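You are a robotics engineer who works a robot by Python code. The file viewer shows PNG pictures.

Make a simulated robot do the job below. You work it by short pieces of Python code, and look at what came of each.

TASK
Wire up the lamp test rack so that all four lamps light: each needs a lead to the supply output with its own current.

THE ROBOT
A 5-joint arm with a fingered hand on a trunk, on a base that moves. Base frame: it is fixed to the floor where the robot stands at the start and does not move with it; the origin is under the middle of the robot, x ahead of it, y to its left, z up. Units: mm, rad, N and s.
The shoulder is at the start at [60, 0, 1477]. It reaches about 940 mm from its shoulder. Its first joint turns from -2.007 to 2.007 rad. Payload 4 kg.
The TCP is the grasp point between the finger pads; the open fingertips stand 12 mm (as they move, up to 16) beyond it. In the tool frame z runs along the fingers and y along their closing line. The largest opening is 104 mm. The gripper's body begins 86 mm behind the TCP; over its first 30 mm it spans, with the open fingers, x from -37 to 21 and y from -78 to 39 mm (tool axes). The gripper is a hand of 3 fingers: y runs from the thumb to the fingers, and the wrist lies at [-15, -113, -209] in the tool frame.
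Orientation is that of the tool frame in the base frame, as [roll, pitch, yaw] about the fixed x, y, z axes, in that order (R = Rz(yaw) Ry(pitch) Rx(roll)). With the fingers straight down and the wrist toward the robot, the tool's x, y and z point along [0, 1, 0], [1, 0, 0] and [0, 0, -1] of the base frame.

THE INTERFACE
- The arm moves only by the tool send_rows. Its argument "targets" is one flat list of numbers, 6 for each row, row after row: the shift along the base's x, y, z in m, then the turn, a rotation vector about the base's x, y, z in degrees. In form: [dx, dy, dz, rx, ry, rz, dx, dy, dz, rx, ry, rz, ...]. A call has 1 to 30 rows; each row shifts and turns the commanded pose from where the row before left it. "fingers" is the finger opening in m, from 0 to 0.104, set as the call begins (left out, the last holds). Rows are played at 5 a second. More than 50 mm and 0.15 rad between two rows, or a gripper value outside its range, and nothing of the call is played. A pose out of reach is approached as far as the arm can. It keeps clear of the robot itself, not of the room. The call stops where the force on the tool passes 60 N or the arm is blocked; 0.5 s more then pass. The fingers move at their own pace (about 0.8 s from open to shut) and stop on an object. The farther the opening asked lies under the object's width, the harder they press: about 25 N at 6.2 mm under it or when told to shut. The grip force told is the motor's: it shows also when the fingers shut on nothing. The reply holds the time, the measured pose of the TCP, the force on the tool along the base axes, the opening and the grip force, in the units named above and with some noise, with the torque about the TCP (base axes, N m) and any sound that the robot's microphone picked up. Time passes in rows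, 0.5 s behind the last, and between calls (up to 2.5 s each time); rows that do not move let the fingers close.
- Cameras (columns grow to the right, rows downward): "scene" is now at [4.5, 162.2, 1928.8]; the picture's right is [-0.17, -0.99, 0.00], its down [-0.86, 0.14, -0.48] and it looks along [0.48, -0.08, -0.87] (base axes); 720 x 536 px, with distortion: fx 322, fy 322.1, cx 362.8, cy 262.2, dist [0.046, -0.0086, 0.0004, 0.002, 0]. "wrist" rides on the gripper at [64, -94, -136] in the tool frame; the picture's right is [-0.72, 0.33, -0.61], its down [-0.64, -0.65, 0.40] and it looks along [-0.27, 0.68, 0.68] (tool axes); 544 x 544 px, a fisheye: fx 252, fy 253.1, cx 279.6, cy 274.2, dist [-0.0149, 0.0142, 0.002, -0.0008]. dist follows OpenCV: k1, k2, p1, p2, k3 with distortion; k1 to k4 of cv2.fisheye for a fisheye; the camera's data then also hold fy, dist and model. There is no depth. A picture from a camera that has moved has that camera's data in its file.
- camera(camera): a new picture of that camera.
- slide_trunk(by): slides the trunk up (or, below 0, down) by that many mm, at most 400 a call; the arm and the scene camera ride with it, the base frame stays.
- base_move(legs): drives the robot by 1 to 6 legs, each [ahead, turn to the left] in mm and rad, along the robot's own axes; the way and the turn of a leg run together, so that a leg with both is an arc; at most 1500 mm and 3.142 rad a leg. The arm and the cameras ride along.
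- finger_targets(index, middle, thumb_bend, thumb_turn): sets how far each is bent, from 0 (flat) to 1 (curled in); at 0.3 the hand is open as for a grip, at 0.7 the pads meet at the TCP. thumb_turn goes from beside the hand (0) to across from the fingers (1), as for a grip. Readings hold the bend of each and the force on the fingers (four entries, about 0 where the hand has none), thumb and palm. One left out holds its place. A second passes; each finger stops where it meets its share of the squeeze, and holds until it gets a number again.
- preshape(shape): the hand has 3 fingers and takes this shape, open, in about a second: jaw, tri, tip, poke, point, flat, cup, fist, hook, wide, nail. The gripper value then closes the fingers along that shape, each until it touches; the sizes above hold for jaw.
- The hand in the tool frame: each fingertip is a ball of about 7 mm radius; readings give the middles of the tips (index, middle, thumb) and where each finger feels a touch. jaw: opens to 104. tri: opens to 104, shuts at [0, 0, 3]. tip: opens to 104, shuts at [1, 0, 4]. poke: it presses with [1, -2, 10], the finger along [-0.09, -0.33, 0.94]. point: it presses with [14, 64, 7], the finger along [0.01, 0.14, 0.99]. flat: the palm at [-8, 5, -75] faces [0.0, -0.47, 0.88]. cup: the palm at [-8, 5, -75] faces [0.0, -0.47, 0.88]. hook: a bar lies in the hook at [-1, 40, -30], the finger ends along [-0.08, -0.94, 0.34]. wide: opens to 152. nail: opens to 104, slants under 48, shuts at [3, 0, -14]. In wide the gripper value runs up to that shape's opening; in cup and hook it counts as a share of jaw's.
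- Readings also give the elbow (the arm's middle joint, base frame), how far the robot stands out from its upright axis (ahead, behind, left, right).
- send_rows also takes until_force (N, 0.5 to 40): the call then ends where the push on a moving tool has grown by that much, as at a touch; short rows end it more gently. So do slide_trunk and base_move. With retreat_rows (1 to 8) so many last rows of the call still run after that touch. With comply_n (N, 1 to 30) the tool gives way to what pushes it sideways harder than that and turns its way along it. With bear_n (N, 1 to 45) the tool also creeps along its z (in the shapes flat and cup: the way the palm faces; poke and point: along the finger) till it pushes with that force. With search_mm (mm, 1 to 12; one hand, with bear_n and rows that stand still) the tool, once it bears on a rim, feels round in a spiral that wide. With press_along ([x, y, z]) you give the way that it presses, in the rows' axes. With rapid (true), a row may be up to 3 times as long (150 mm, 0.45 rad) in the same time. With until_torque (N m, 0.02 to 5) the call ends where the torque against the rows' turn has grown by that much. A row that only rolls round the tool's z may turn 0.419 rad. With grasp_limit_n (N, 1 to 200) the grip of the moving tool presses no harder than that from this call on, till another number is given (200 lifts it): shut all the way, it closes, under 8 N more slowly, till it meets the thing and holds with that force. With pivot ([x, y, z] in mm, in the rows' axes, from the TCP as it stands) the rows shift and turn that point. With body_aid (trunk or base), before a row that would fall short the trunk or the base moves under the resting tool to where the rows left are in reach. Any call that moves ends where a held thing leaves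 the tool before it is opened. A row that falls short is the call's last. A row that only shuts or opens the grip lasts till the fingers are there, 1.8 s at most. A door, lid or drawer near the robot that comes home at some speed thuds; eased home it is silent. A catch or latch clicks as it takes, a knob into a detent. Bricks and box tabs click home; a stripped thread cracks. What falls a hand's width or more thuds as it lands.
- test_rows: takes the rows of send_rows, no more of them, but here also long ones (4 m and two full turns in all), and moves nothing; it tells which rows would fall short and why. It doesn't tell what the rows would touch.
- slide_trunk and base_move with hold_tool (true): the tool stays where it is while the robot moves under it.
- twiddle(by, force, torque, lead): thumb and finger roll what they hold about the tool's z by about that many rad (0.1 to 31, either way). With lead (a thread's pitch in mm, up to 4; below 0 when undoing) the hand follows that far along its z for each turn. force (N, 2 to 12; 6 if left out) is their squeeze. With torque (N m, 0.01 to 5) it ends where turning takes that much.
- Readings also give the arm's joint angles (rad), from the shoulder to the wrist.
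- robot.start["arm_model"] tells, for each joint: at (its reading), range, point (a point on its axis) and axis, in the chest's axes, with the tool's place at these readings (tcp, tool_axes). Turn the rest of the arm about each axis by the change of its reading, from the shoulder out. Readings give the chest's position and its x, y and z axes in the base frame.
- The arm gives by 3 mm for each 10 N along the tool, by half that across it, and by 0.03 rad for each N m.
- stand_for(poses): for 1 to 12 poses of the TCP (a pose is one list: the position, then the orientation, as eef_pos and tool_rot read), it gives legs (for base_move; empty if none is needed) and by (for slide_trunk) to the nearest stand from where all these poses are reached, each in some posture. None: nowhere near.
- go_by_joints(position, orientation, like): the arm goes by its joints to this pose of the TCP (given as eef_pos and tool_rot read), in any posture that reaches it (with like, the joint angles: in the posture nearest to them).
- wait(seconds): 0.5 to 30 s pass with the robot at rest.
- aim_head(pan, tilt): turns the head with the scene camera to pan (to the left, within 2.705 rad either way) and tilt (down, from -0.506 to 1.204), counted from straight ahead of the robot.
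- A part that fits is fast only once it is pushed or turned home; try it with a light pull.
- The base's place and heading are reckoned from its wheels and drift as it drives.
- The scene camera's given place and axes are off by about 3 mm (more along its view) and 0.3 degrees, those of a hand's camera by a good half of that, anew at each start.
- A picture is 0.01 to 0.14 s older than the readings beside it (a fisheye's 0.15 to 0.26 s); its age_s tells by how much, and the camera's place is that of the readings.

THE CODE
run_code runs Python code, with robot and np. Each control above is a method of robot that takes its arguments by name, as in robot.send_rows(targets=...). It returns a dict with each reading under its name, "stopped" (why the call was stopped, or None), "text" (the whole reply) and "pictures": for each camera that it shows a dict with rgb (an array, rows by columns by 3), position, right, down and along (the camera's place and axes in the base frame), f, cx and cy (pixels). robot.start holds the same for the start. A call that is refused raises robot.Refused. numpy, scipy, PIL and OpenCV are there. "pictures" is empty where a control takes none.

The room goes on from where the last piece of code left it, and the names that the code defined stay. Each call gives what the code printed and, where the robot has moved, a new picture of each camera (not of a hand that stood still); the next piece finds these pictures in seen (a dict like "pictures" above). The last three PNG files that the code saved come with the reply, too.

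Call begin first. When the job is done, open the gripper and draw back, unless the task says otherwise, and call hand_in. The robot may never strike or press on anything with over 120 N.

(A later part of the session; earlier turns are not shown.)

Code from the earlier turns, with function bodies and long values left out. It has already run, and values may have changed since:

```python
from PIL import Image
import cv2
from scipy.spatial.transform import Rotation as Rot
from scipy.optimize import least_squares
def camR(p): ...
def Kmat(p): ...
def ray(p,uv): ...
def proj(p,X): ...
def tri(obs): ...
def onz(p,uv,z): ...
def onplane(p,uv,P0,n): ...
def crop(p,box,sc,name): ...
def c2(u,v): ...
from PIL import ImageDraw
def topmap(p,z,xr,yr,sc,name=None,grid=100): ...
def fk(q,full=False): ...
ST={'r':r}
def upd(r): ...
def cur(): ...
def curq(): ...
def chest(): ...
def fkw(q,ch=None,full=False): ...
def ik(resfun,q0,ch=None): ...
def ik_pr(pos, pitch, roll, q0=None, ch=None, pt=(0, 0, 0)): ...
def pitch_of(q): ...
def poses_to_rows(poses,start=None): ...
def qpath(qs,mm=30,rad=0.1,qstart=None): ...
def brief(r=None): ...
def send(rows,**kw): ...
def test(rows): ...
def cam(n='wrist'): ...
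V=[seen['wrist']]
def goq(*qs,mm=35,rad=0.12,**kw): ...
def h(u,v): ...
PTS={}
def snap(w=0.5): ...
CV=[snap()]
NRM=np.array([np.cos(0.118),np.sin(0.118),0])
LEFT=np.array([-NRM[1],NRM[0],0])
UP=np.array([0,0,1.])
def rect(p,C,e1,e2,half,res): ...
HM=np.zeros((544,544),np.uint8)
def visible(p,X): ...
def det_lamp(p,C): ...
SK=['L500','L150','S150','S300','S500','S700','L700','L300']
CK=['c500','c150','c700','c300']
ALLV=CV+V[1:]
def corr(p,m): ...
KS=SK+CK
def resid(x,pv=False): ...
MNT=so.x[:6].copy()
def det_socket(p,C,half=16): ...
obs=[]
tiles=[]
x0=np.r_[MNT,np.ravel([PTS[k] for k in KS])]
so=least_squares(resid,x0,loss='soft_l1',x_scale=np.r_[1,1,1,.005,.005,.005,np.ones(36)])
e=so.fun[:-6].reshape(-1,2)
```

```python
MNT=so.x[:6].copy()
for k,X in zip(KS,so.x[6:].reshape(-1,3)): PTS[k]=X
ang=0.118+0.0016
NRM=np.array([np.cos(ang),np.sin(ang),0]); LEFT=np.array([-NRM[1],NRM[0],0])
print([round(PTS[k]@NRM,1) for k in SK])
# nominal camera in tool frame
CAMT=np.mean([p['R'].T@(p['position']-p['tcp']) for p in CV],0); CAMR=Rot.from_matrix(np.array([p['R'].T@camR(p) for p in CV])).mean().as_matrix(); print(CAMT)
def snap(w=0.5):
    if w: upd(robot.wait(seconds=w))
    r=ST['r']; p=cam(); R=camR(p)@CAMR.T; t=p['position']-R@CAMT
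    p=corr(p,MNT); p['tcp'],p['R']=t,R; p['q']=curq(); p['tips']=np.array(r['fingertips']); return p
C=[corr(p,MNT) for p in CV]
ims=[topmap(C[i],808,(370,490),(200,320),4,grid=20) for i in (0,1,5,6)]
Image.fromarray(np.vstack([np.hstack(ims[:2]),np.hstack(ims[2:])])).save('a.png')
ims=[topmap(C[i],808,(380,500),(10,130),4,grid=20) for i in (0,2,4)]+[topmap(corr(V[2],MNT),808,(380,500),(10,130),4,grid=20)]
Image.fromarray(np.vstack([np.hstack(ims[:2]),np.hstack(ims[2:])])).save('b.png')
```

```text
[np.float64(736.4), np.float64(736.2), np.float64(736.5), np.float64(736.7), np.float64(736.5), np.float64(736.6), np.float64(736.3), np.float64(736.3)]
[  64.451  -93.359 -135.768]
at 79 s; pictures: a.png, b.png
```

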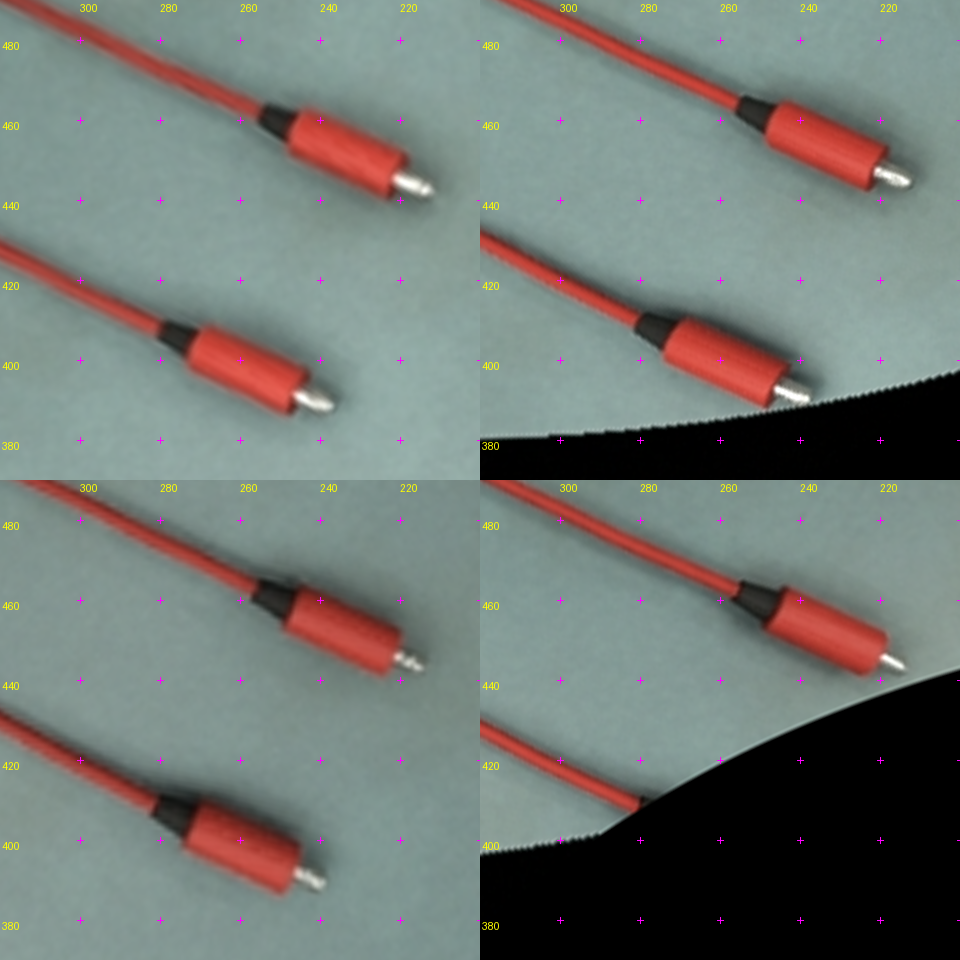

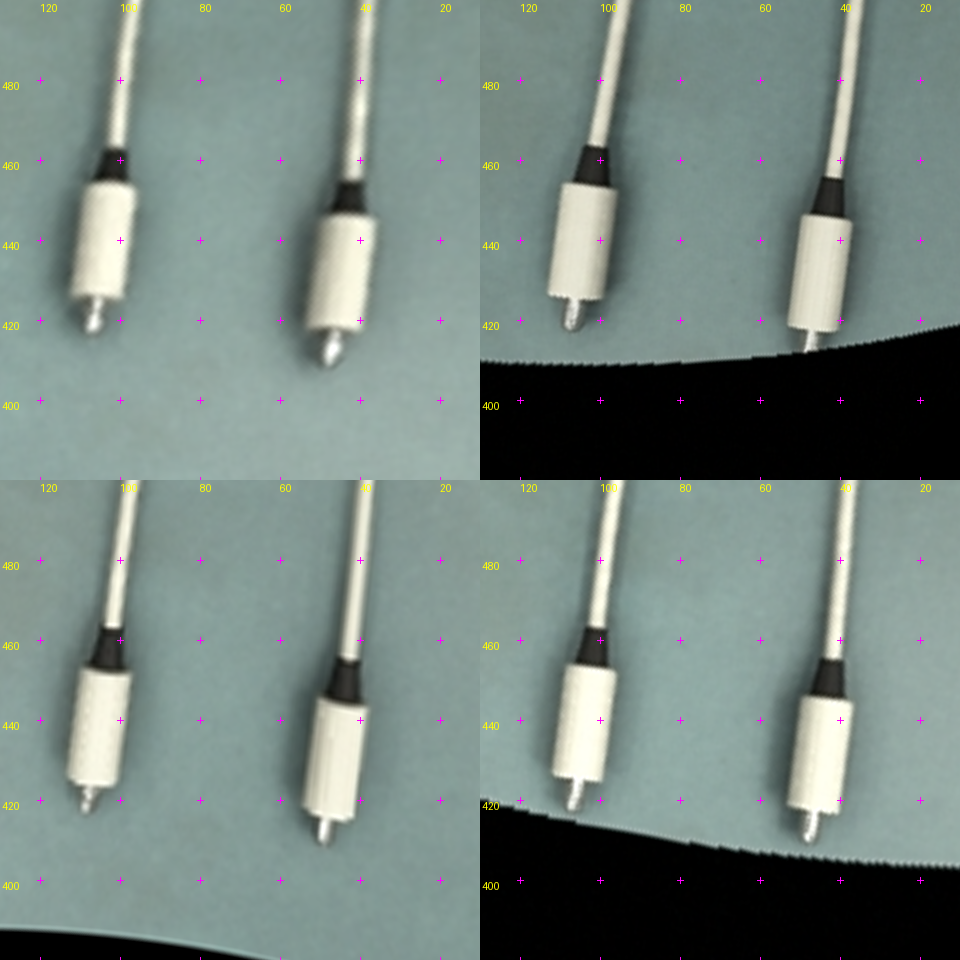

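```python
import time
PIN=np.array([0,0,3.3])   # pinch centre in the tool frame
def dirv(deg): return np.array([np.cos(np.radians(deg)),np.sin(np.radians(deg)),0])
def grasp_info(q,ch=None):
    p,R=fkw(q,ch); y=R[:,1]; x_h=np.cross(y,-UP); x_h/=np.linalg.norm(x_h)   # horizontal dir of +x side
    return dict(yaw=np.degrees(np.arctan2(x_h[1],x_h[0])),theta=np.degrees(np.arcsin(R[:,2]@x_h)),ytilt=np.degrees(np.arcsin(y[2])))
def wrap(a): return (a+180)%360-180
def ik_grasp(pos,yaw,theta,q0,ch=None,wy=1.0,wt=2.0,wth=3.0,tilt=0):
    ch=ch or chest()
    def f(p,R,q):
        g=grasp_info(q,ch); return np.r_[50*(p+R@PIN-pos),wy*wrap(g['yaw']-yaw),wt*(g['ytilt']-tilt),wth*(g['theta']-theta)]
    return ik(f,q0,ch)
def ik_ins(pos,axis,pt_t,ax_t,q0,ch=None):
    def f(p,R,q): return np.r_[p+R@pt_t-pos,200*(R@ax_t-axis)]
    return ik(f,q0,ch)
def chz(z): c,A=chest(); return (np.array([c[0],c[1],z]),A)
PL={'r1':((452.5,233.5),-112),'r2':((397.5,258.5),-112),'y1':((437,-205),-149),'y2':((405,-153),-149),'g2':((611,391),94)}
for z in (1289,1200,1130):
    print('shoulder',z)
    for k,(xy,yaw) in PL.items():
        psi=np.arctan2(xy[1],xy[0]-60)
        q0=np.array([-psi,1.2,1.0,1.7,-2.5]) if k!='g2' else np.array([-psi,1.2,1.0,0.2,0.5])
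        for th in (30,40):
            q,e=ik_grasp(np.r_[xy,807.],yaw,th,q0,chz(z)); p,R,pts=fkw(q,chz(z),True)
            print(k,th,q,round(e,1),{a:round(b,1) for a,b in grasp_info(q,chz(z)).items()},'wrist u,z',round(pts[3]@NRM),round(pts[3][2]))
    for k in SK:
        th=np.radians(38); ax=np.array([np.cos(th),0,np.sin(th)])
        q,e=ik_ins(PTS[k],NRM,PIN+14*ax,ax,np.array([0,1.2,1.0,0.3,1.57]),chz(z))
        print(k,q,round(e,1),round(grasp_info(q,chz(z))['ytilt']))
```

```text
shoulder 1289
r1 30 [-0.619  1.717  0.612  1.593 -2.301] 22.3 {'yaw': np.float64(-91.1), 'theta': np.float64(31.7), 'ytilt': np.float64(-3.0)} wrist u,z 598 986
r1 40 [-0.623  1.927  0.215  1.813 -2.126] 19.7 {'yaw': np.float64(-97.4), 'theta': np.float64(38.4), 'ytilt': np.float64(-6.2)} wrist u,z 605 975
r2 30 [-0.743  1.579  0.924  1.41  -2.276] 28.9 {'yaw': np.float64(-85.0), 'theta': np.float64(32.1), 'ytilt': np.float64(-4.1)} wrist u,z 530 987
r2 40 [-0.746  1.773  0.575  1.683 -2.128] 23.1 {'yaw': np.float64(-90.0), 'theta': np.float64(41.3), 'ytilt': np.float64(-3.0)} wrist u,z 548 962
y1 30 [ 0.412  1.615  0.851  1.481 -2.371] 1.7 {'yaw': np.float64(-147.4), 'theta': np.float64(30.1), 'ytilt': np.float64(-0.2)} wrist u,z 566 984
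y1 40 [ 0.407  1.843  0.434  1.78  -2.205] 4.5 {'yaw': np.float64(-153.3), 'theta': np.float64(39.7), 'ytilt': np.float64(0.5)} wrist u,z 587 960
y2 30 [ 0.319  1.479  1.19   1.273 -2.355] 6.7 {'yaw': np.float64(-142.7), 'theta': np.float64(30.5), 'ytilt': np.float64(-0.8)} wrist u,z 544 984
y2 40 [ 0.313  1.604  0.976  1.473 -2.191] 0.6 {'yaw': np.float64(-148.5), 'theta': np.float64(40.0), 'ytilt': np.float64(-0.1)} wrist u,z 566 960
g2 30 [-0.563  1.443  1.298 -0.412  0.748] 5.0 {'yaw': np.float64(89.3), 'theta': np.float64(29.6), 'ytilt': np.float64(0.6)} wrist u,z 523 983
g2 40 [-0.559  1.48   1.332 -0.593  0.916] 11.9 {'yaw': np.float64(82.7), 'theta': np.float64(39.2), 'ytilt': np.float64(1.4)} wrist u,z 504 959
L500 [-0.692  1.624  0.71   0.183  2.681] 0.0 -65
L150 [-0.558  1.446  1.087  0.034  2.519] 0.0 -59
S150 [-0.429  1.369  1.26  -0.03   2.368] 0.0 -54
S300 [-0.349  1.34   1.325 -0.053  2.275] 0.0 -51
S500 [-0.266  1.319  1.372 -0.069  2.179] 0.0 -49
S700 [-0.182  1.307  1.397 -0.077  2.082] 0.0 -46
L700 [-0.033  1.3    1.4   -0.075  1.911] 0.0 -41
L300 [ 0.135  1.324  1.329 -0.044  1.717] 0.0 -35
shoulder 1200
r1 30 [-0.619  1.415  0.963  1.545 -2.301] 22.3 {'yaw': np.float64(-91.1), 'theta': np.float64(31.7), 'ytilt': np.float64(-3.0)} wrist u,z 598 986
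r1 40 [-0.622  1.585  0.674  1.779 -2.148] 16.4 {'yaw': np.float64(-96.4), 'theta': np.float64(40.9), 'ytilt': np.float64(-2.0)} wrist u,z 617 962
r2 30 [-0.743  1.32   1.179  1.414 -2.276] 28.9 {'yaw': np.float64(-85.0), 'theta': np.float64(32.1), 'ytilt': np.float64(-4.1)} wrist u,z 530 987
r2 40 [-0.746  1.451  0.968  1.612 -2.128] 23.1 {'yaw': np.float64(-90.0), 'theta': np.float64(41.3), 'ytilt': np.float64(-3.0)} wrist u,z 548 962
y1 30 [ 0.412  1.348  1.125  1.474 -2.371] 1.7 {'yaw': np.float64(-147.4), 'theta': np.float64(30.1), 'ytilt': np.float64(-0.2)} wrist u,z 566 984
y1 40 [ 0.407  1.48   0.91   1.667 -2.205] 4.5 {'yaw': np.float64(-153.3), 'theta': np.float64(39.7), 'ytilt': np.float64(0.5)} wrist u,z 587 960
y2 30 [ 0.319  1.234  1.406  1.302 -2.355] 6.7 {'yaw': np.float64(-142.7), 'theta': np.float64(30.5), 'ytilt': np.float64(-0.8)} wrist u,z 544 984
y2 40 [ 0.313  1.34   1.243  1.47  -2.191] 0.6 {'yaw': np.float64(-148.5), 'theta': np.float64(40.0), 'ytilt': np.float64(-0.1)} wrist u,z 566 960
g2 30 [-0.563  1.199  1.505 -0.374  0.748] 5.0 {'yaw': np.float64(89.3), 'theta': np.float64(29.6), 'ytilt': np.float64(0.6)} wrist u,z 523 983
g2 40 [-0.559  1.23   1.554 -0.564  0.916] 11.9 {'yaw': np.float64(82.7), 'theta': np.float64(39.2), 'ytilt': np.float64(1.4)} wrist u,z 504 959
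L500 [-0.692  1.353  0.993  0.171  2.681] 0.0 -65
L150 [-0.558  1.211  1.283  0.074  2.519] 0.0 -59
S150 [-0.429  1.139  1.433  0.027  2.368] 0.0 -54
S300 [-0.349  1.11   1.492  0.01   2.275] 0.0 -51
S500 [-0.266  1.089  1.534 -0.002  2.179] 0.0 -49
S700 [-0.182  1.077  1.557 -0.007  2.082] 0.0 -46
L700 [-0.033  1.071  1.558 -0.004  1.911] 0.0 -41
L300 [0.135 1.097 1.49  0.022 1.717] 0.0 -35
shoulder 1130
r1 30 [-0.619  1.237  1.104  1.581 -2.301] 22.3 {'yaw': np.float64(-91.1), 'theta': np.float64(31.7), 'ytilt': np.float64(-3.0)} wrist u,z 598 986
r1 40 [-0.622  1.374  0.892  1.773 -2.148] 16.4 {'yaw': np.float64(-96.4), 'theta': np.float64(40.9), 'ytilt': np.float64(-2.0)} wrist u,z 617 962
r2 30 [-0.743  1.148  1.299  1.465 -2.276] 28.9 {'yaw': np.float64(-85.0), 'theta': np.float64(32.1), 'ytilt': np.float64(-4.1)} wrist u,z 530 987
r2 40 [-0.746  1.266  1.126  1.639 -2.128] 23.1 {'yaw': np.float64(-90.0), 'theta': np.float64(41.3), 'ytilt': np.float64(-3.0)} wrist u,z 548 962
y1 30 [ 0.412  1.174  1.251  1.521 -2.371] 1.7 {'yaw': np.float64(-147.4), 'theta': np.float64(30.1), 'ytilt': np.float64(-0.2)} wrist u,z 566 984
y1 40 [ 0.407  1.291  1.078  1.688 -2.205] 4.5 {'yaw': np.float64(-153.3), 'theta': np.float64(39.7), 'ytilt': np.float64(0.5)} wrist u,z 587 960
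y2 30 [ 0.319  1.06   1.516  1.366 -2.355] 6.7 {'yaw': np.float64(-142.7), 'theta': np.float64(30.5), 'ytilt': np.float64(-0.8)} wrist u,z 544 984
y2 40 [ 0.313  1.162  1.376  1.516 -2.191] 0.6 {'yaw': np.float64(-148.5), 'theta': np.float64(40.0), 'ytilt': np.float64(-0.1)} wrist u,z 566 960
g2 30 [-0.563  1.022  1.612 -0.305  0.748] 5.0 {'yaw': np.float64(89.3), 'theta': np.float64(29.6), 'ytilt': np.float64(0.6)} wrist u,z 523 983
g2 40 [-0.559  1.046  1.674 -0.501  0.916] 11.9 {'yaw': np.float64(82.7), 'theta': np.float64(39.2), 'ytilt': np.float64(1.4)} wrist u,z 504 959
L500 [-0.692  1.187  1.109  0.221  2.681] 0.0 -65
L150 [-0.558  1.05   1.373  0.145  2.519] 0.0 -59
S150 [-0.429  0.976  1.515  0.108  2.368] 0.0 -54
S300 [-0.349  0.946  1.571  0.095  2.275] 0.0 -51
S500 [-0.266  0.924  1.611  0.086  2.179] 0.0 -49
S700 [-0.182  0.911  1.632  0.083  2.082] 0.0 -46
L700 [-0.033  0.907  1.632  0.087  1.911] 0.0 -41
L300 [0.135 0.935 1.564 0.11  1.717] 0.0 -35
at 79 s; pictures: none, as the robot has not moved
```

```python
ZB=800.
HS=np.array([(0,20,3,7),(0,-20,3,7),(0,30,-20,9),(3,33,-45,10),(0,28,-70,13),(0,-35,-20,10),(0,-42,-50,14),(0,-45,-80,20),(-12,0,-45,9),(-15,22,-38,10),(-15,28,-65,13),(-8,10,-100,30),(-8,-48,-100,30),(-15,-50,-125,46),(-15,-71,-153,46),(-15,-113,-209,55),(64,-94,-136,22)],float)
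BOX=[((730,880),(258,482),(800,1027)),((736,880),(30,254),(800,930)),((730,880),(-200,26),(800,1027)),((640,900),(500,900),(800,1060)),((480,600),(510,660),(800,840))]
def clear(q,ch=None,skip=0):
    p,R,pts=fkw(q,ch,True); S=[(p+R@h_[:3],h_[3],i) for i,h_ in enumerate(HS) if i>=skip]
    S+=[(pts[3]+(pts[2]-pts[3])*t,52,'fa') for t in (0.2,0.4,0.6,0.8,1)]
    zb=min((c[2]-r_-ZB,str(i)) for c,r_,i in S); best=(1e9,'')
    for c,r_,i in S:
        w=np.array([c@NRM,c@LEFT,c[2]])
        for b in BOX:
            b=np.array(b,float); d=np.linalg.norm(np.maximum(0,np.maximum(b[:,0]-w,w-b[:,1])))-r_
            if d<best[0]: best=(d,str(i))
    return zb,best
def check(qs,skip=0,q0=None):
    q0=curq() if q0 is None else q0; a=[];b=[]
    for q1 in qs:
        for t in np.linspace(0,1,25):
            x,y=clear(q0+(q1-q0)*t,skip=skip); a.append(x); b.append(y)
        q0=q1
    a=min(a); b=min(b); print('clear bench %.0f (%s) rack %.0f (%s)'%(a[0],a[1],b[0],b[1])); return min(a[0],b[0])
q,e=ik_pr(np.array([480,200,1040.]),0.5,0,curq()); check([q]); goq(q); brief()
r=upd(robot.slide_trunk(by=-110)); brief(); print(r['chest position'])
qg,e=ik_grasp(np.array([452.5,233.5,807+70.]),-112,41,np.array([-0.6,1.4,0.8,1.7,-2.1])); print(qg,e,grasp_info(qg))
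qm,e=ik_pr(np.array([450,220,940.]),0.0,-1.2,curq())
check([qm,qg]); P=qpath([qm,qg],35,0.12); print(len(P)); rows=poses_to_rows(P); test(rows)
```

```text
clear bench 61 (1) rack 103 (2)
t 80.6 pos [481.2, 198.8, 1040.8] q [-0.41   0.504  2.189 -0.052 -0.002] F [0.5, 0.5, 0.4] open 30.6 grip 0.0  
t 82.5 pos [481.9, 200.0, 932.6] q [-0.41   0.504  2.187 -0.051 -0.002] F [0.1, -0.5, 0.3] open 30.6 grip 0.0  
[0.4, 0.7, 1179.4]
[-0.623  1.333  0.919  1.799 -2.133] 15.878708574987792 {'yaw': np.float64(-96.8368627388714), 'theta': np.float64(41.88511689235335), 'ytilt': np.float64(-1.946811809646317)}
clear bench 70 (0) rack 57 (15)
25
every row is in reach
fingertips at the last pose, as now bent (base frame): [[431.0, 235.0, 874.0], [460.0, 273.0, 907.0], [475.0, 231.0, 877.0]]
at 83 s; pictures: scene, wrist
```

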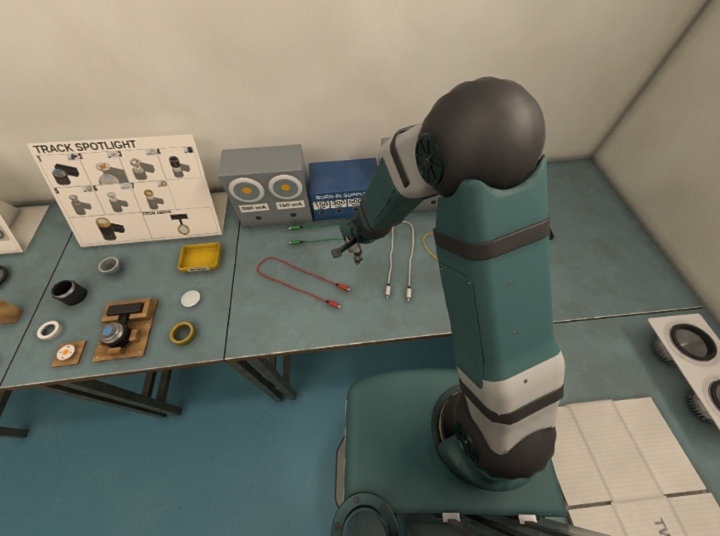

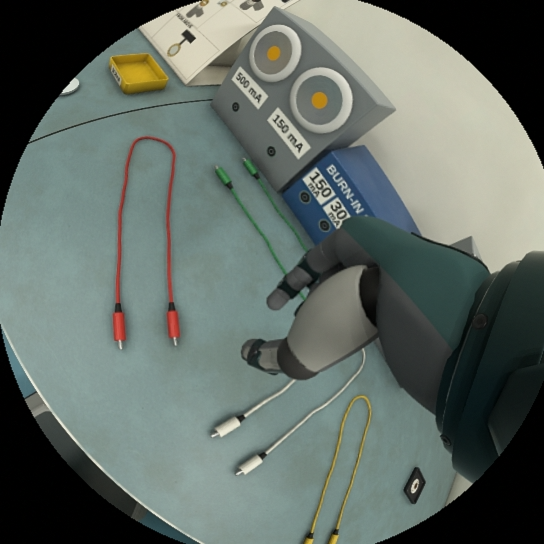

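```python
r=send(rows); brief(); p=snap(); print(p['tcp'],fkw(curq())[0],qg)
def mark(p,pts,name,box=None,sc=3,col=(255,0,255)):
    box=box or (0,0,544,544)
    im=Image.fromarray(p['rgb']).crop(box); im=im.resize((im.width*sc,im.height*sc),Image.LANCZOS); d=ImageDraw.Draw(im)
    for X in pts:
        u,v=proj(p,X)[0]; u=(u+0.5-box[0])*sc; v=(v+0.5-box[1])*sc
        d.line([u-5,v,u+5,v],fill=col); d.line([u,v-5,u,v+5],fill=col)
    if name: im.save(name)
    return im
mark(p,[p['tcp']+p['R']@t for t in p['tips']]+[np.array([452.5,233.5,806.5])],'a.png',(140,200,380,440),4)
topmap(p,806.5,(370,490),(180,320),6,'b.png',grid=20)
```

```text
t 87.9 pos [451.9, 235.8, 878.6] q [-0.623  1.335  0.918  1.798 -2.136] F [0.4, -0.2, -0.1] open 30.6 grip 0.1  
[452.899 237.539 877.642] [452.386 235.618 878.4  ] [-0.623  1.333  0.919  1.799 -2.133]
at 88 s; pictures: scene, wrist, a.png, b.png
```

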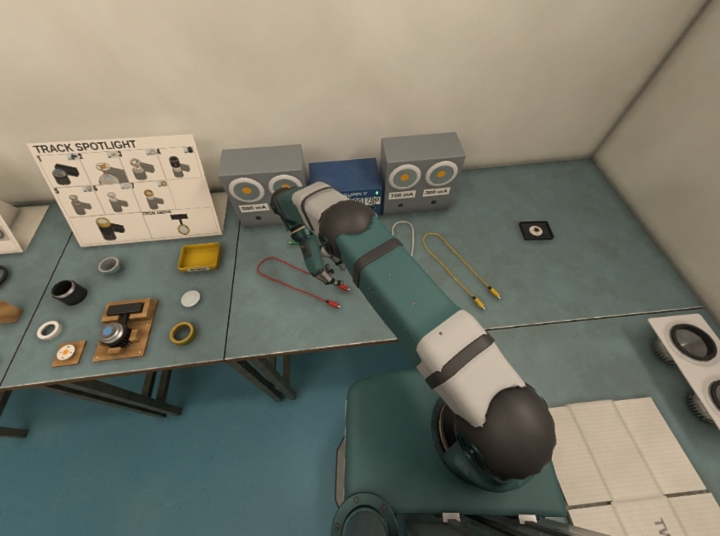

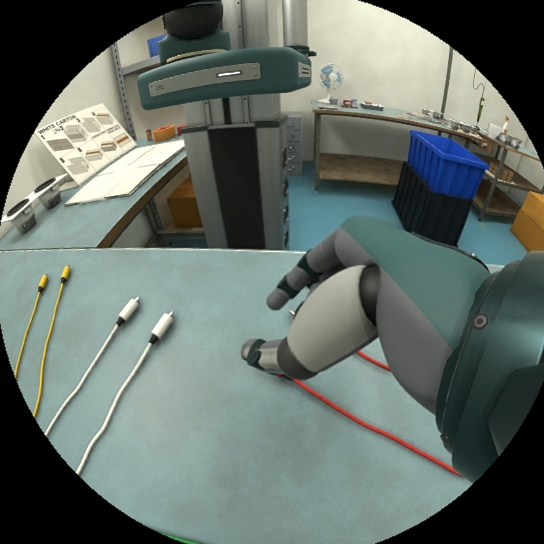

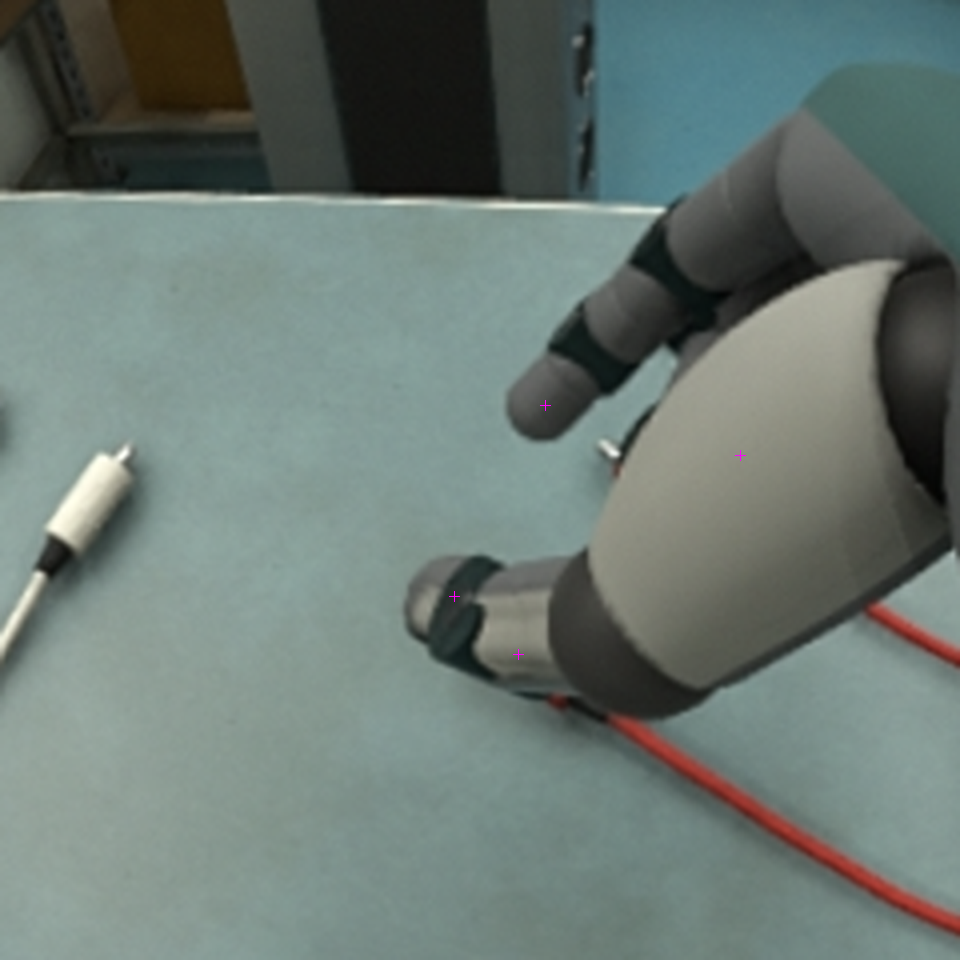

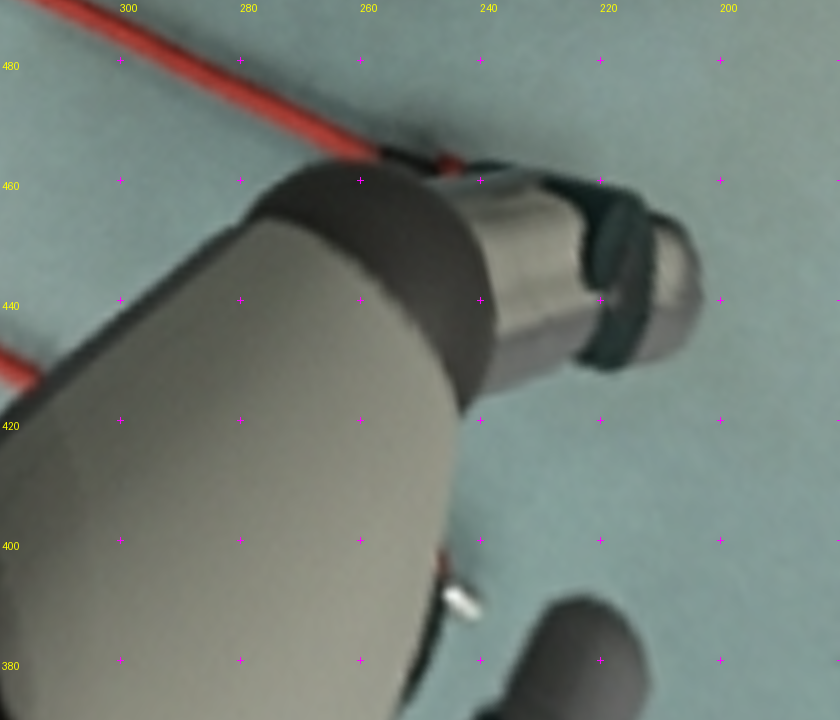

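```python
def est():
    p,R=cur(); p2,R2=fkw(curq()); return (p+p2)/2,Rot.from_matrix(np.array([R,R2])).mean().as_matrix()
def pinch(): p,R=est(); return p+R@PIN
def rows_q(qs):
    return poses_to_rows([fkw(q) for q in qs],start=fkw(curq()))
def line_keep(d,step=10,q0=None,pt=PIN):
    # shift a tool point by d, keeping pitch and roll as near as the arm can (orientation kept best)
    q=curq() if q0 is None else q0; p,R=fkw(q); P0=p+R@pt; d=np.array(d,float); n=max(1,int(np.ceil(np.linalg.norm(d)/step))); out=[]
    for k in range(1,n+1):
        q,e=ik(lambda p_,R_,q_:np.r_[10*(p_+R_@pt-P0-d*k/n),100*Rot.from_matrix(R_@R.T).as_rotvec()],q); out.append(q)
    return out
def shift(d,step=10,pt=PIN,**kw):
    return send(rows_q(line_keep(d,step,pt=pt)),**kw)
tgt=np.array([452.5,233.5,822]); r=shift(tgt-pinch(),15,fingers=0.028); brief(); print(pinch())
p=snap(); mark(p,[p['tcp']+p['R']@PIN,np.array([452.5,233.5,806.5])],'a.png',(180,240,360,420),5)
r=shift([0,0,-20],2,until_force=2.5); print(r['text']); print(pinch())
p=snap(); mark(p,[p['tcp']+p['R']@PIN,np.array([452.5,233.5,806.5])],'b.png',(180,240,360,420),5)
print([p['tcp']+p['R']@t for t in p['tips']]); brief()
```

```text
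t 89.6 pos [453.7, 236.0, 823.4] q [-0.621  1.496  0.756  1.799 -2.133] F [-0.1, 0.8, 0.2] open 27.3 grip 0.2  
[454.171 233.98  821.194]
time_s: 92.1
eef_pos: [452.7, 236.8, 811.8]
tool_rot: [-3.096, -0.731, -1.72]
contact_force: [-0.9, -0.4, 1.0]
torque: [-0.02, 0.02, -0.01]
opening: 27.1
finger_force: 0.0
shape: tip
bend: [0.59, 0.93, 0.59, 1.0]
finger forces: [0.9, 0.0, 0.0, 0.1, 0.0, 0.0]
fingertips: [[0.2, 21.1, 3.9], [-8.9, -4.1, -46.7], [-0.1, -21.8, 3.6]]
touch: [[-4.5, 20.8, 11.9], -, -]
joint angles: [-0.623, 1.524, 0.0, 0.733, 0.0, 1.794, -2.135]
elbow: [337.2, 202.0, 1158.6]
joints allow a turn about the tool's z of: [0.0, 0.0]
trunk travel left (down, up): [-692.0, 298.0]
robot x, y, heading: [0.5, 1.4, 0.0]
stands out: [645.0, 286.0, 435.0, 326.0]
chest position: [0.3, 0.8, 1179.4]
chest axes: [[1.0, 0.0, 0.0], [0.0, 1.0, -0.0002], [0.0, 0.0002, 1.0]]
head pan, tilt: [0.0, 1.0]
stopped in row 8: the force on the tool changed by as much as was asked; the commanded pose now lies on the row's line, as far along as the tool got
[452.868 234.372 809.842]
[array([434.11 , 236.112, 808.205]), array([462.939, 273.444, 840.661]), array([476.722, 231.361, 809.68 ])]
t 92.6 pos [452.6, 236.8, 811.7] q [-0.623  1.524  0.733  1.794 -2.135] F [0.23, -0.03, 1.02] open 28.8 grip 0.0
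at 93 s; pictures: scene, wrist, a.png, b.png
```

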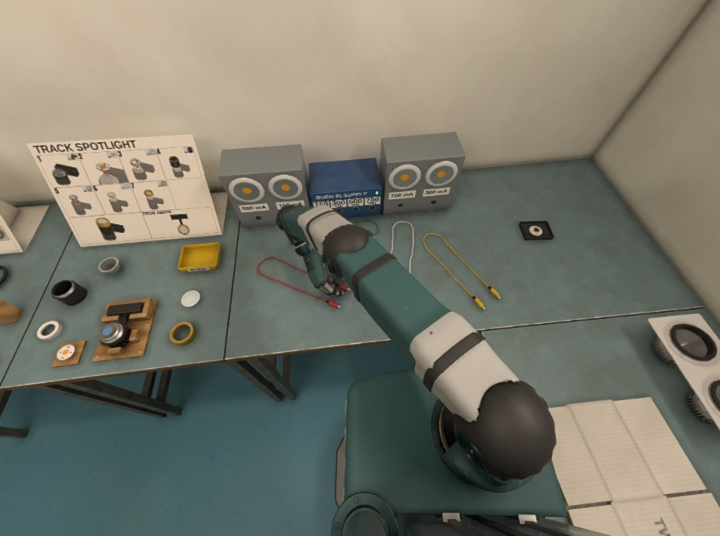

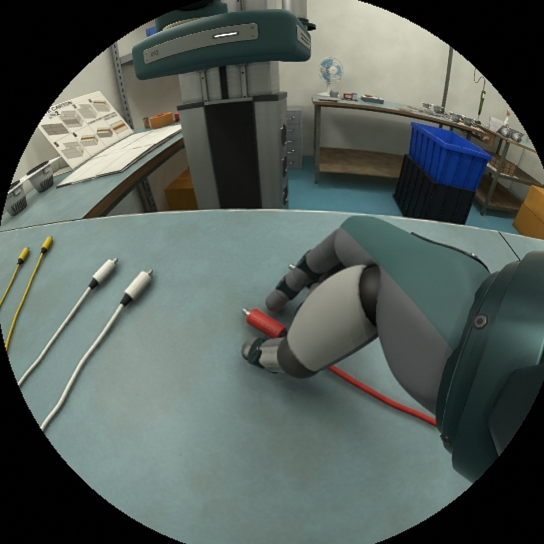

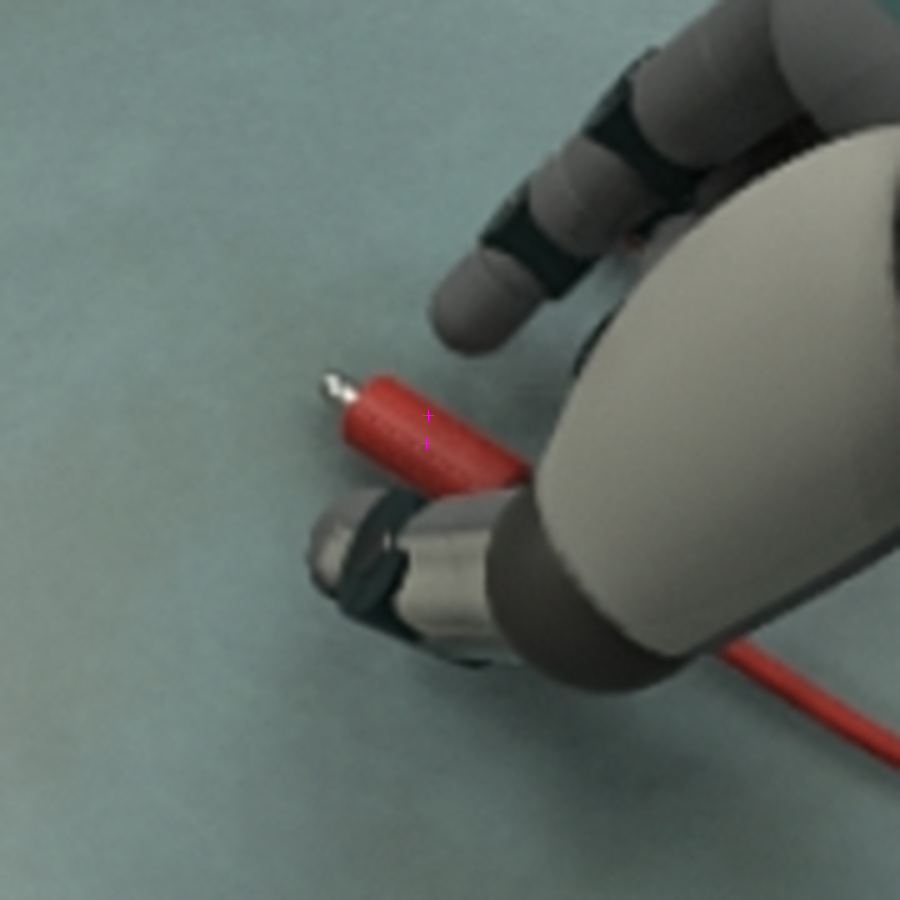

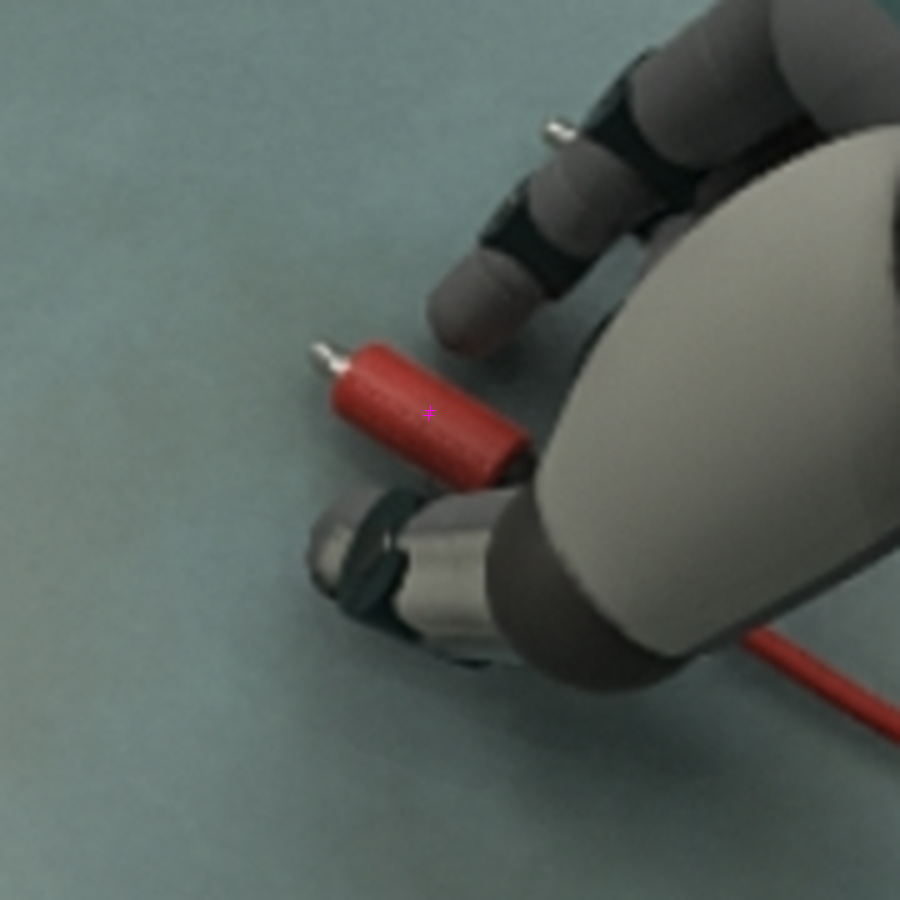

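```python
r=upd(robot.send_rows(targets=[0]*6*4,fingers=0.0,grasp_limit_n=6)); print(r['text'])
p=snap(); mark(p,[p['tcp']+p['R']@PIN],'a.png',(180,240,360,420),5)
```

```text
time_s: 94.9
eef_pos: [452.6, 236.8, 811.6]
tool_rot: [-3.096, -0.731, -1.72]
contact_force: [0.4, 0.4, 0.9]
mean force: [-0.07, 0.05, 0.12]
torque: [0.0, 0.0, -0.01]
opening: 12.0
finger_force: 6.1
shape: tip
bend: [0.67, 0.99, 0.66, 1.0]
finger forces: [3.9, 0.0, 0.0, 0.0, 3.8, 0.1]
fingertips: [[1.5, 11.3, 2.9], [-7.6, -4.1, -55.8], [-0.3, -10.2, 2.0]]
touch: [[2.0, 7.3, 5.2], -, [-1.5, -6.1, 3.3]]
joint angles: [-0.623, 1.524, 0.0, 0.733, 0.0, 1.792, -2.133]
elbow: [337.2, 202.0, 1158.6]
joints allow a turn about the tool's z of: [0.0, 0.0]
trunk travel left (down, up): [-692.0, 298.0]
robot x, y, heading: [0.5, 1.4, 0.0]
stands out: [645.0, 286.0, 435.0, 326.0]
chest position: [0.4, 0.8, 1179.4]
chest axes: [[1.0, 0.0, 0.0], [0.0, 1.0, -0.0002], [0.0, 0.0002, 1.0]]
head pan, tilt: [0.0, 1.0]
at 95 s; pictures: scene, wrist, a.png
```

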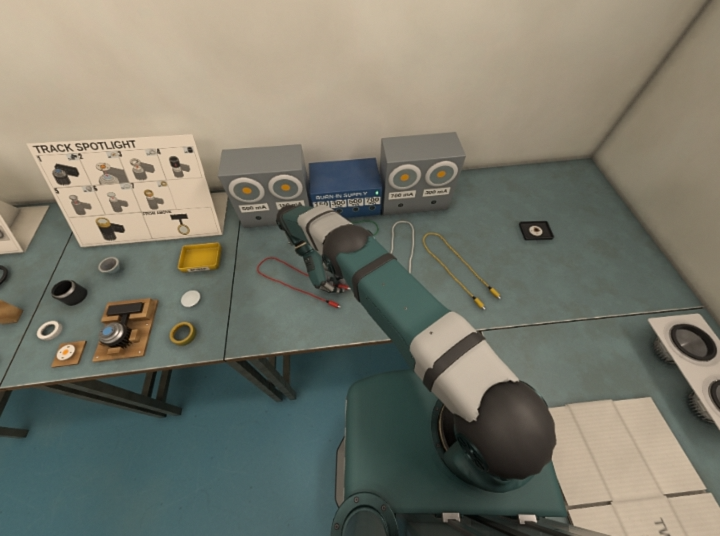

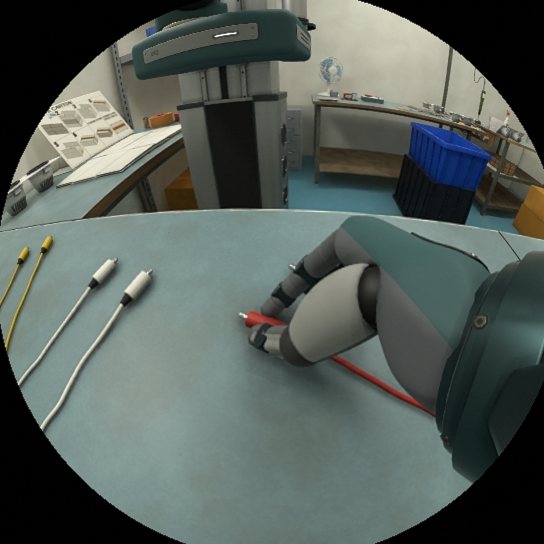

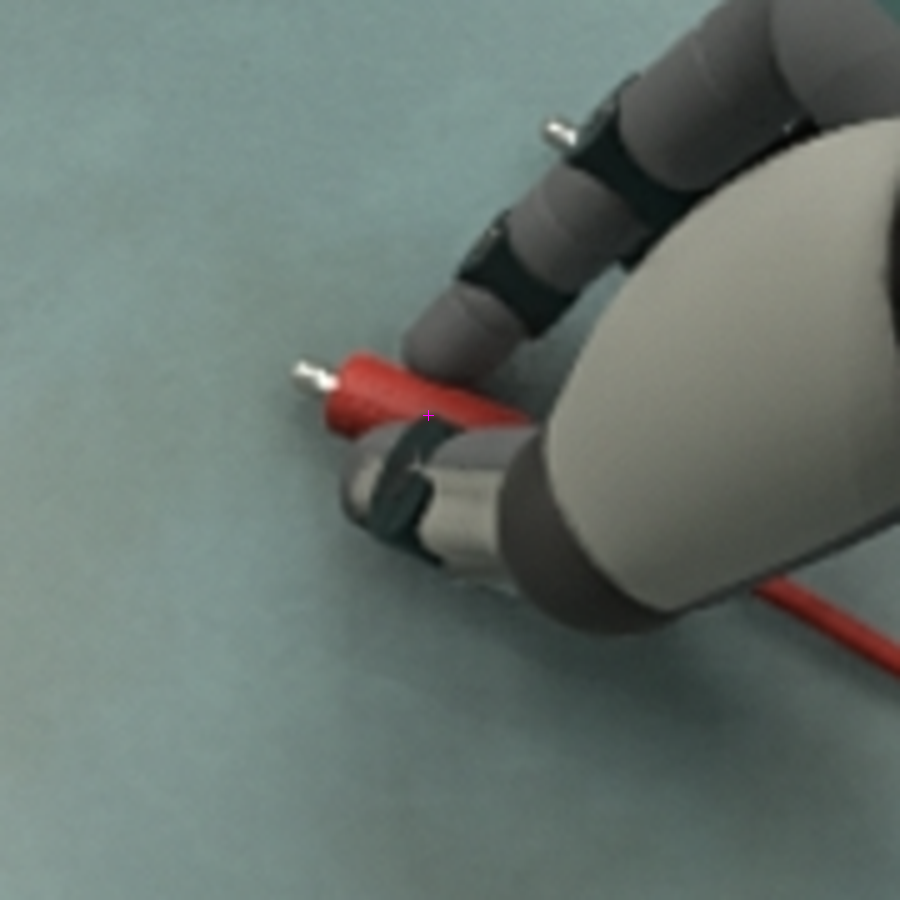

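```python
r=upd(robot.send_rows(targets=[0]*6*3,fingers=0.0,grasp_limit_n=18)); brief(); print(r['fingertips'],r.get('touch'),r['finger forces'])
p0=snap(); 
r=shift([0,0,30],6); brief(); print(r['fingertips'],r.get('touch'),r['finger forces'])
p=snap()
Image.fromarray(np.hstack([np.array(mark(x,[x['tcp']+x['R']@PIN],None,(220,280,320,380),7)) for x in (p0,p)])).save('a.png')
topmap(p0,806.5,(420,490),(190,280),8,'b.png',grid=10)
```

```text
t 96.5 pos [452.4, 236.2, 815.0] q [-0.623  1.518  0.738  1.796 -2.133] F [-0.3, -0.05, 3.73] open 8.1 grip 13.3  
[[2.3, 7.1, 3.7], [-8.8, -1.7, -58.7], [0.8, -5.0, 1.7]] [[-2.3, 5.9, 5.5], None, [-0.5, -2.9, 5.4]] [11.4, 0.1, 0.0, 0.0, 9.7, 0.0]
t 98.1 pos [453.3, 236.0, 828.2] q [-0.623  1.475  0.789  1.785 -2.133] F [0.4, 1.0, -0.1] open 0.0 grip 11.0 STOP: stopped in row 4: the held thing left the tool; the commanded pose is now the measured one
[[1.3, 5.6, 4.3], [-9.2, -4.1, -47.1], [-1.2, -6.6, 2.2]] None [0.0, 0.0, 0.1, 0.0, 0.0, 0.0]
at 99 s; pictures: scene, wrist, a.png, b.png
```

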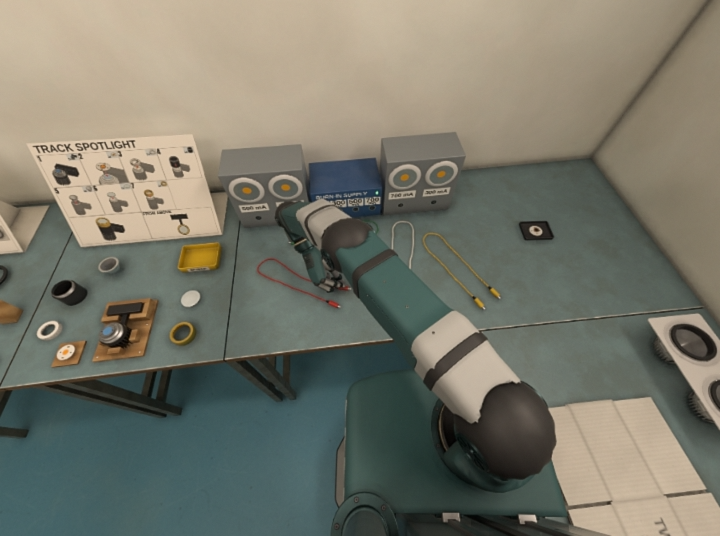

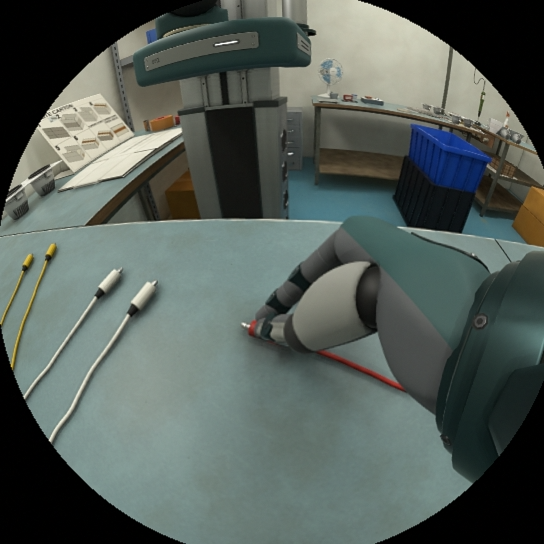

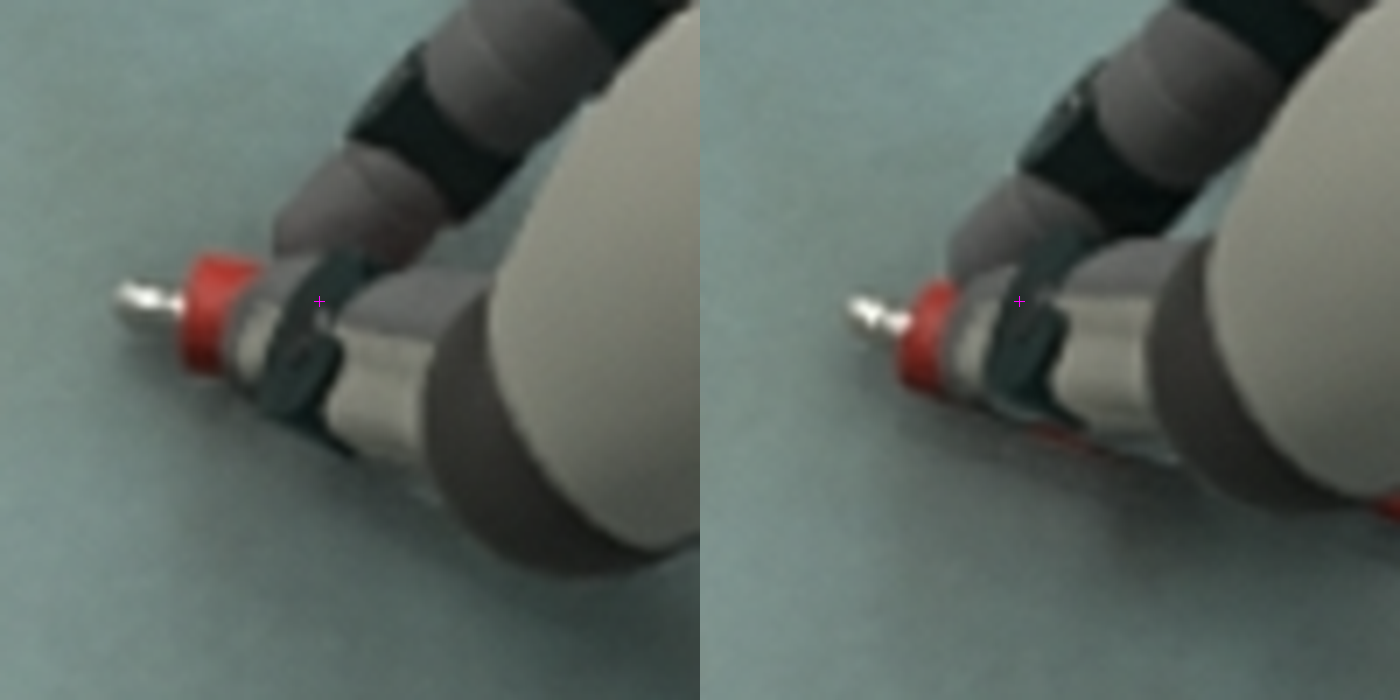

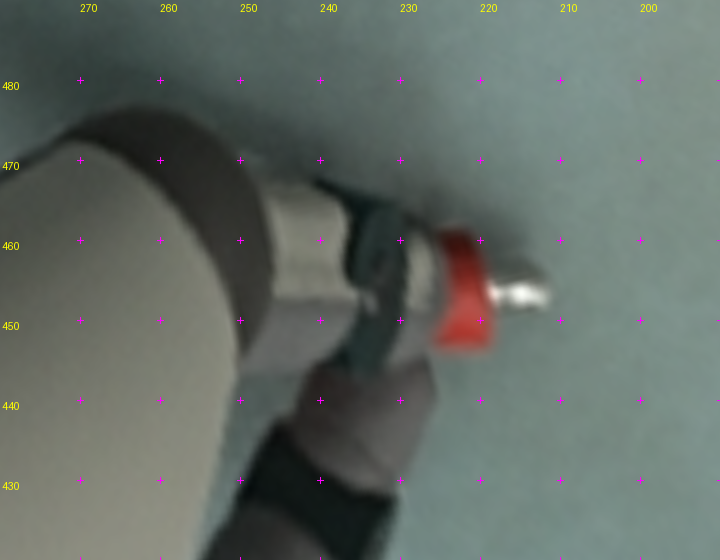

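```python
r=upd(robot.send_rows(targets=[0]*6,fingers=0.028)); r=shift([0,12,5],10); brief()
p=snap(); topmap(p,806,(420,490),(190,280),8,'a.png',grid=10)
mark(p,[p['tcp']+p['R']@t for t in p['tips']],'b.png',(220,270,330,380),8)
```

```text
t 100.6 pos [453.1, 248.5, 832.2] q [-0.646  1.497  0.726  1.826 -2.119] F [0.0, -0.3, 0.7] open 28.5 grip 0.1
at 101 s; pictures: scene, wrist, a.png, b.png
```

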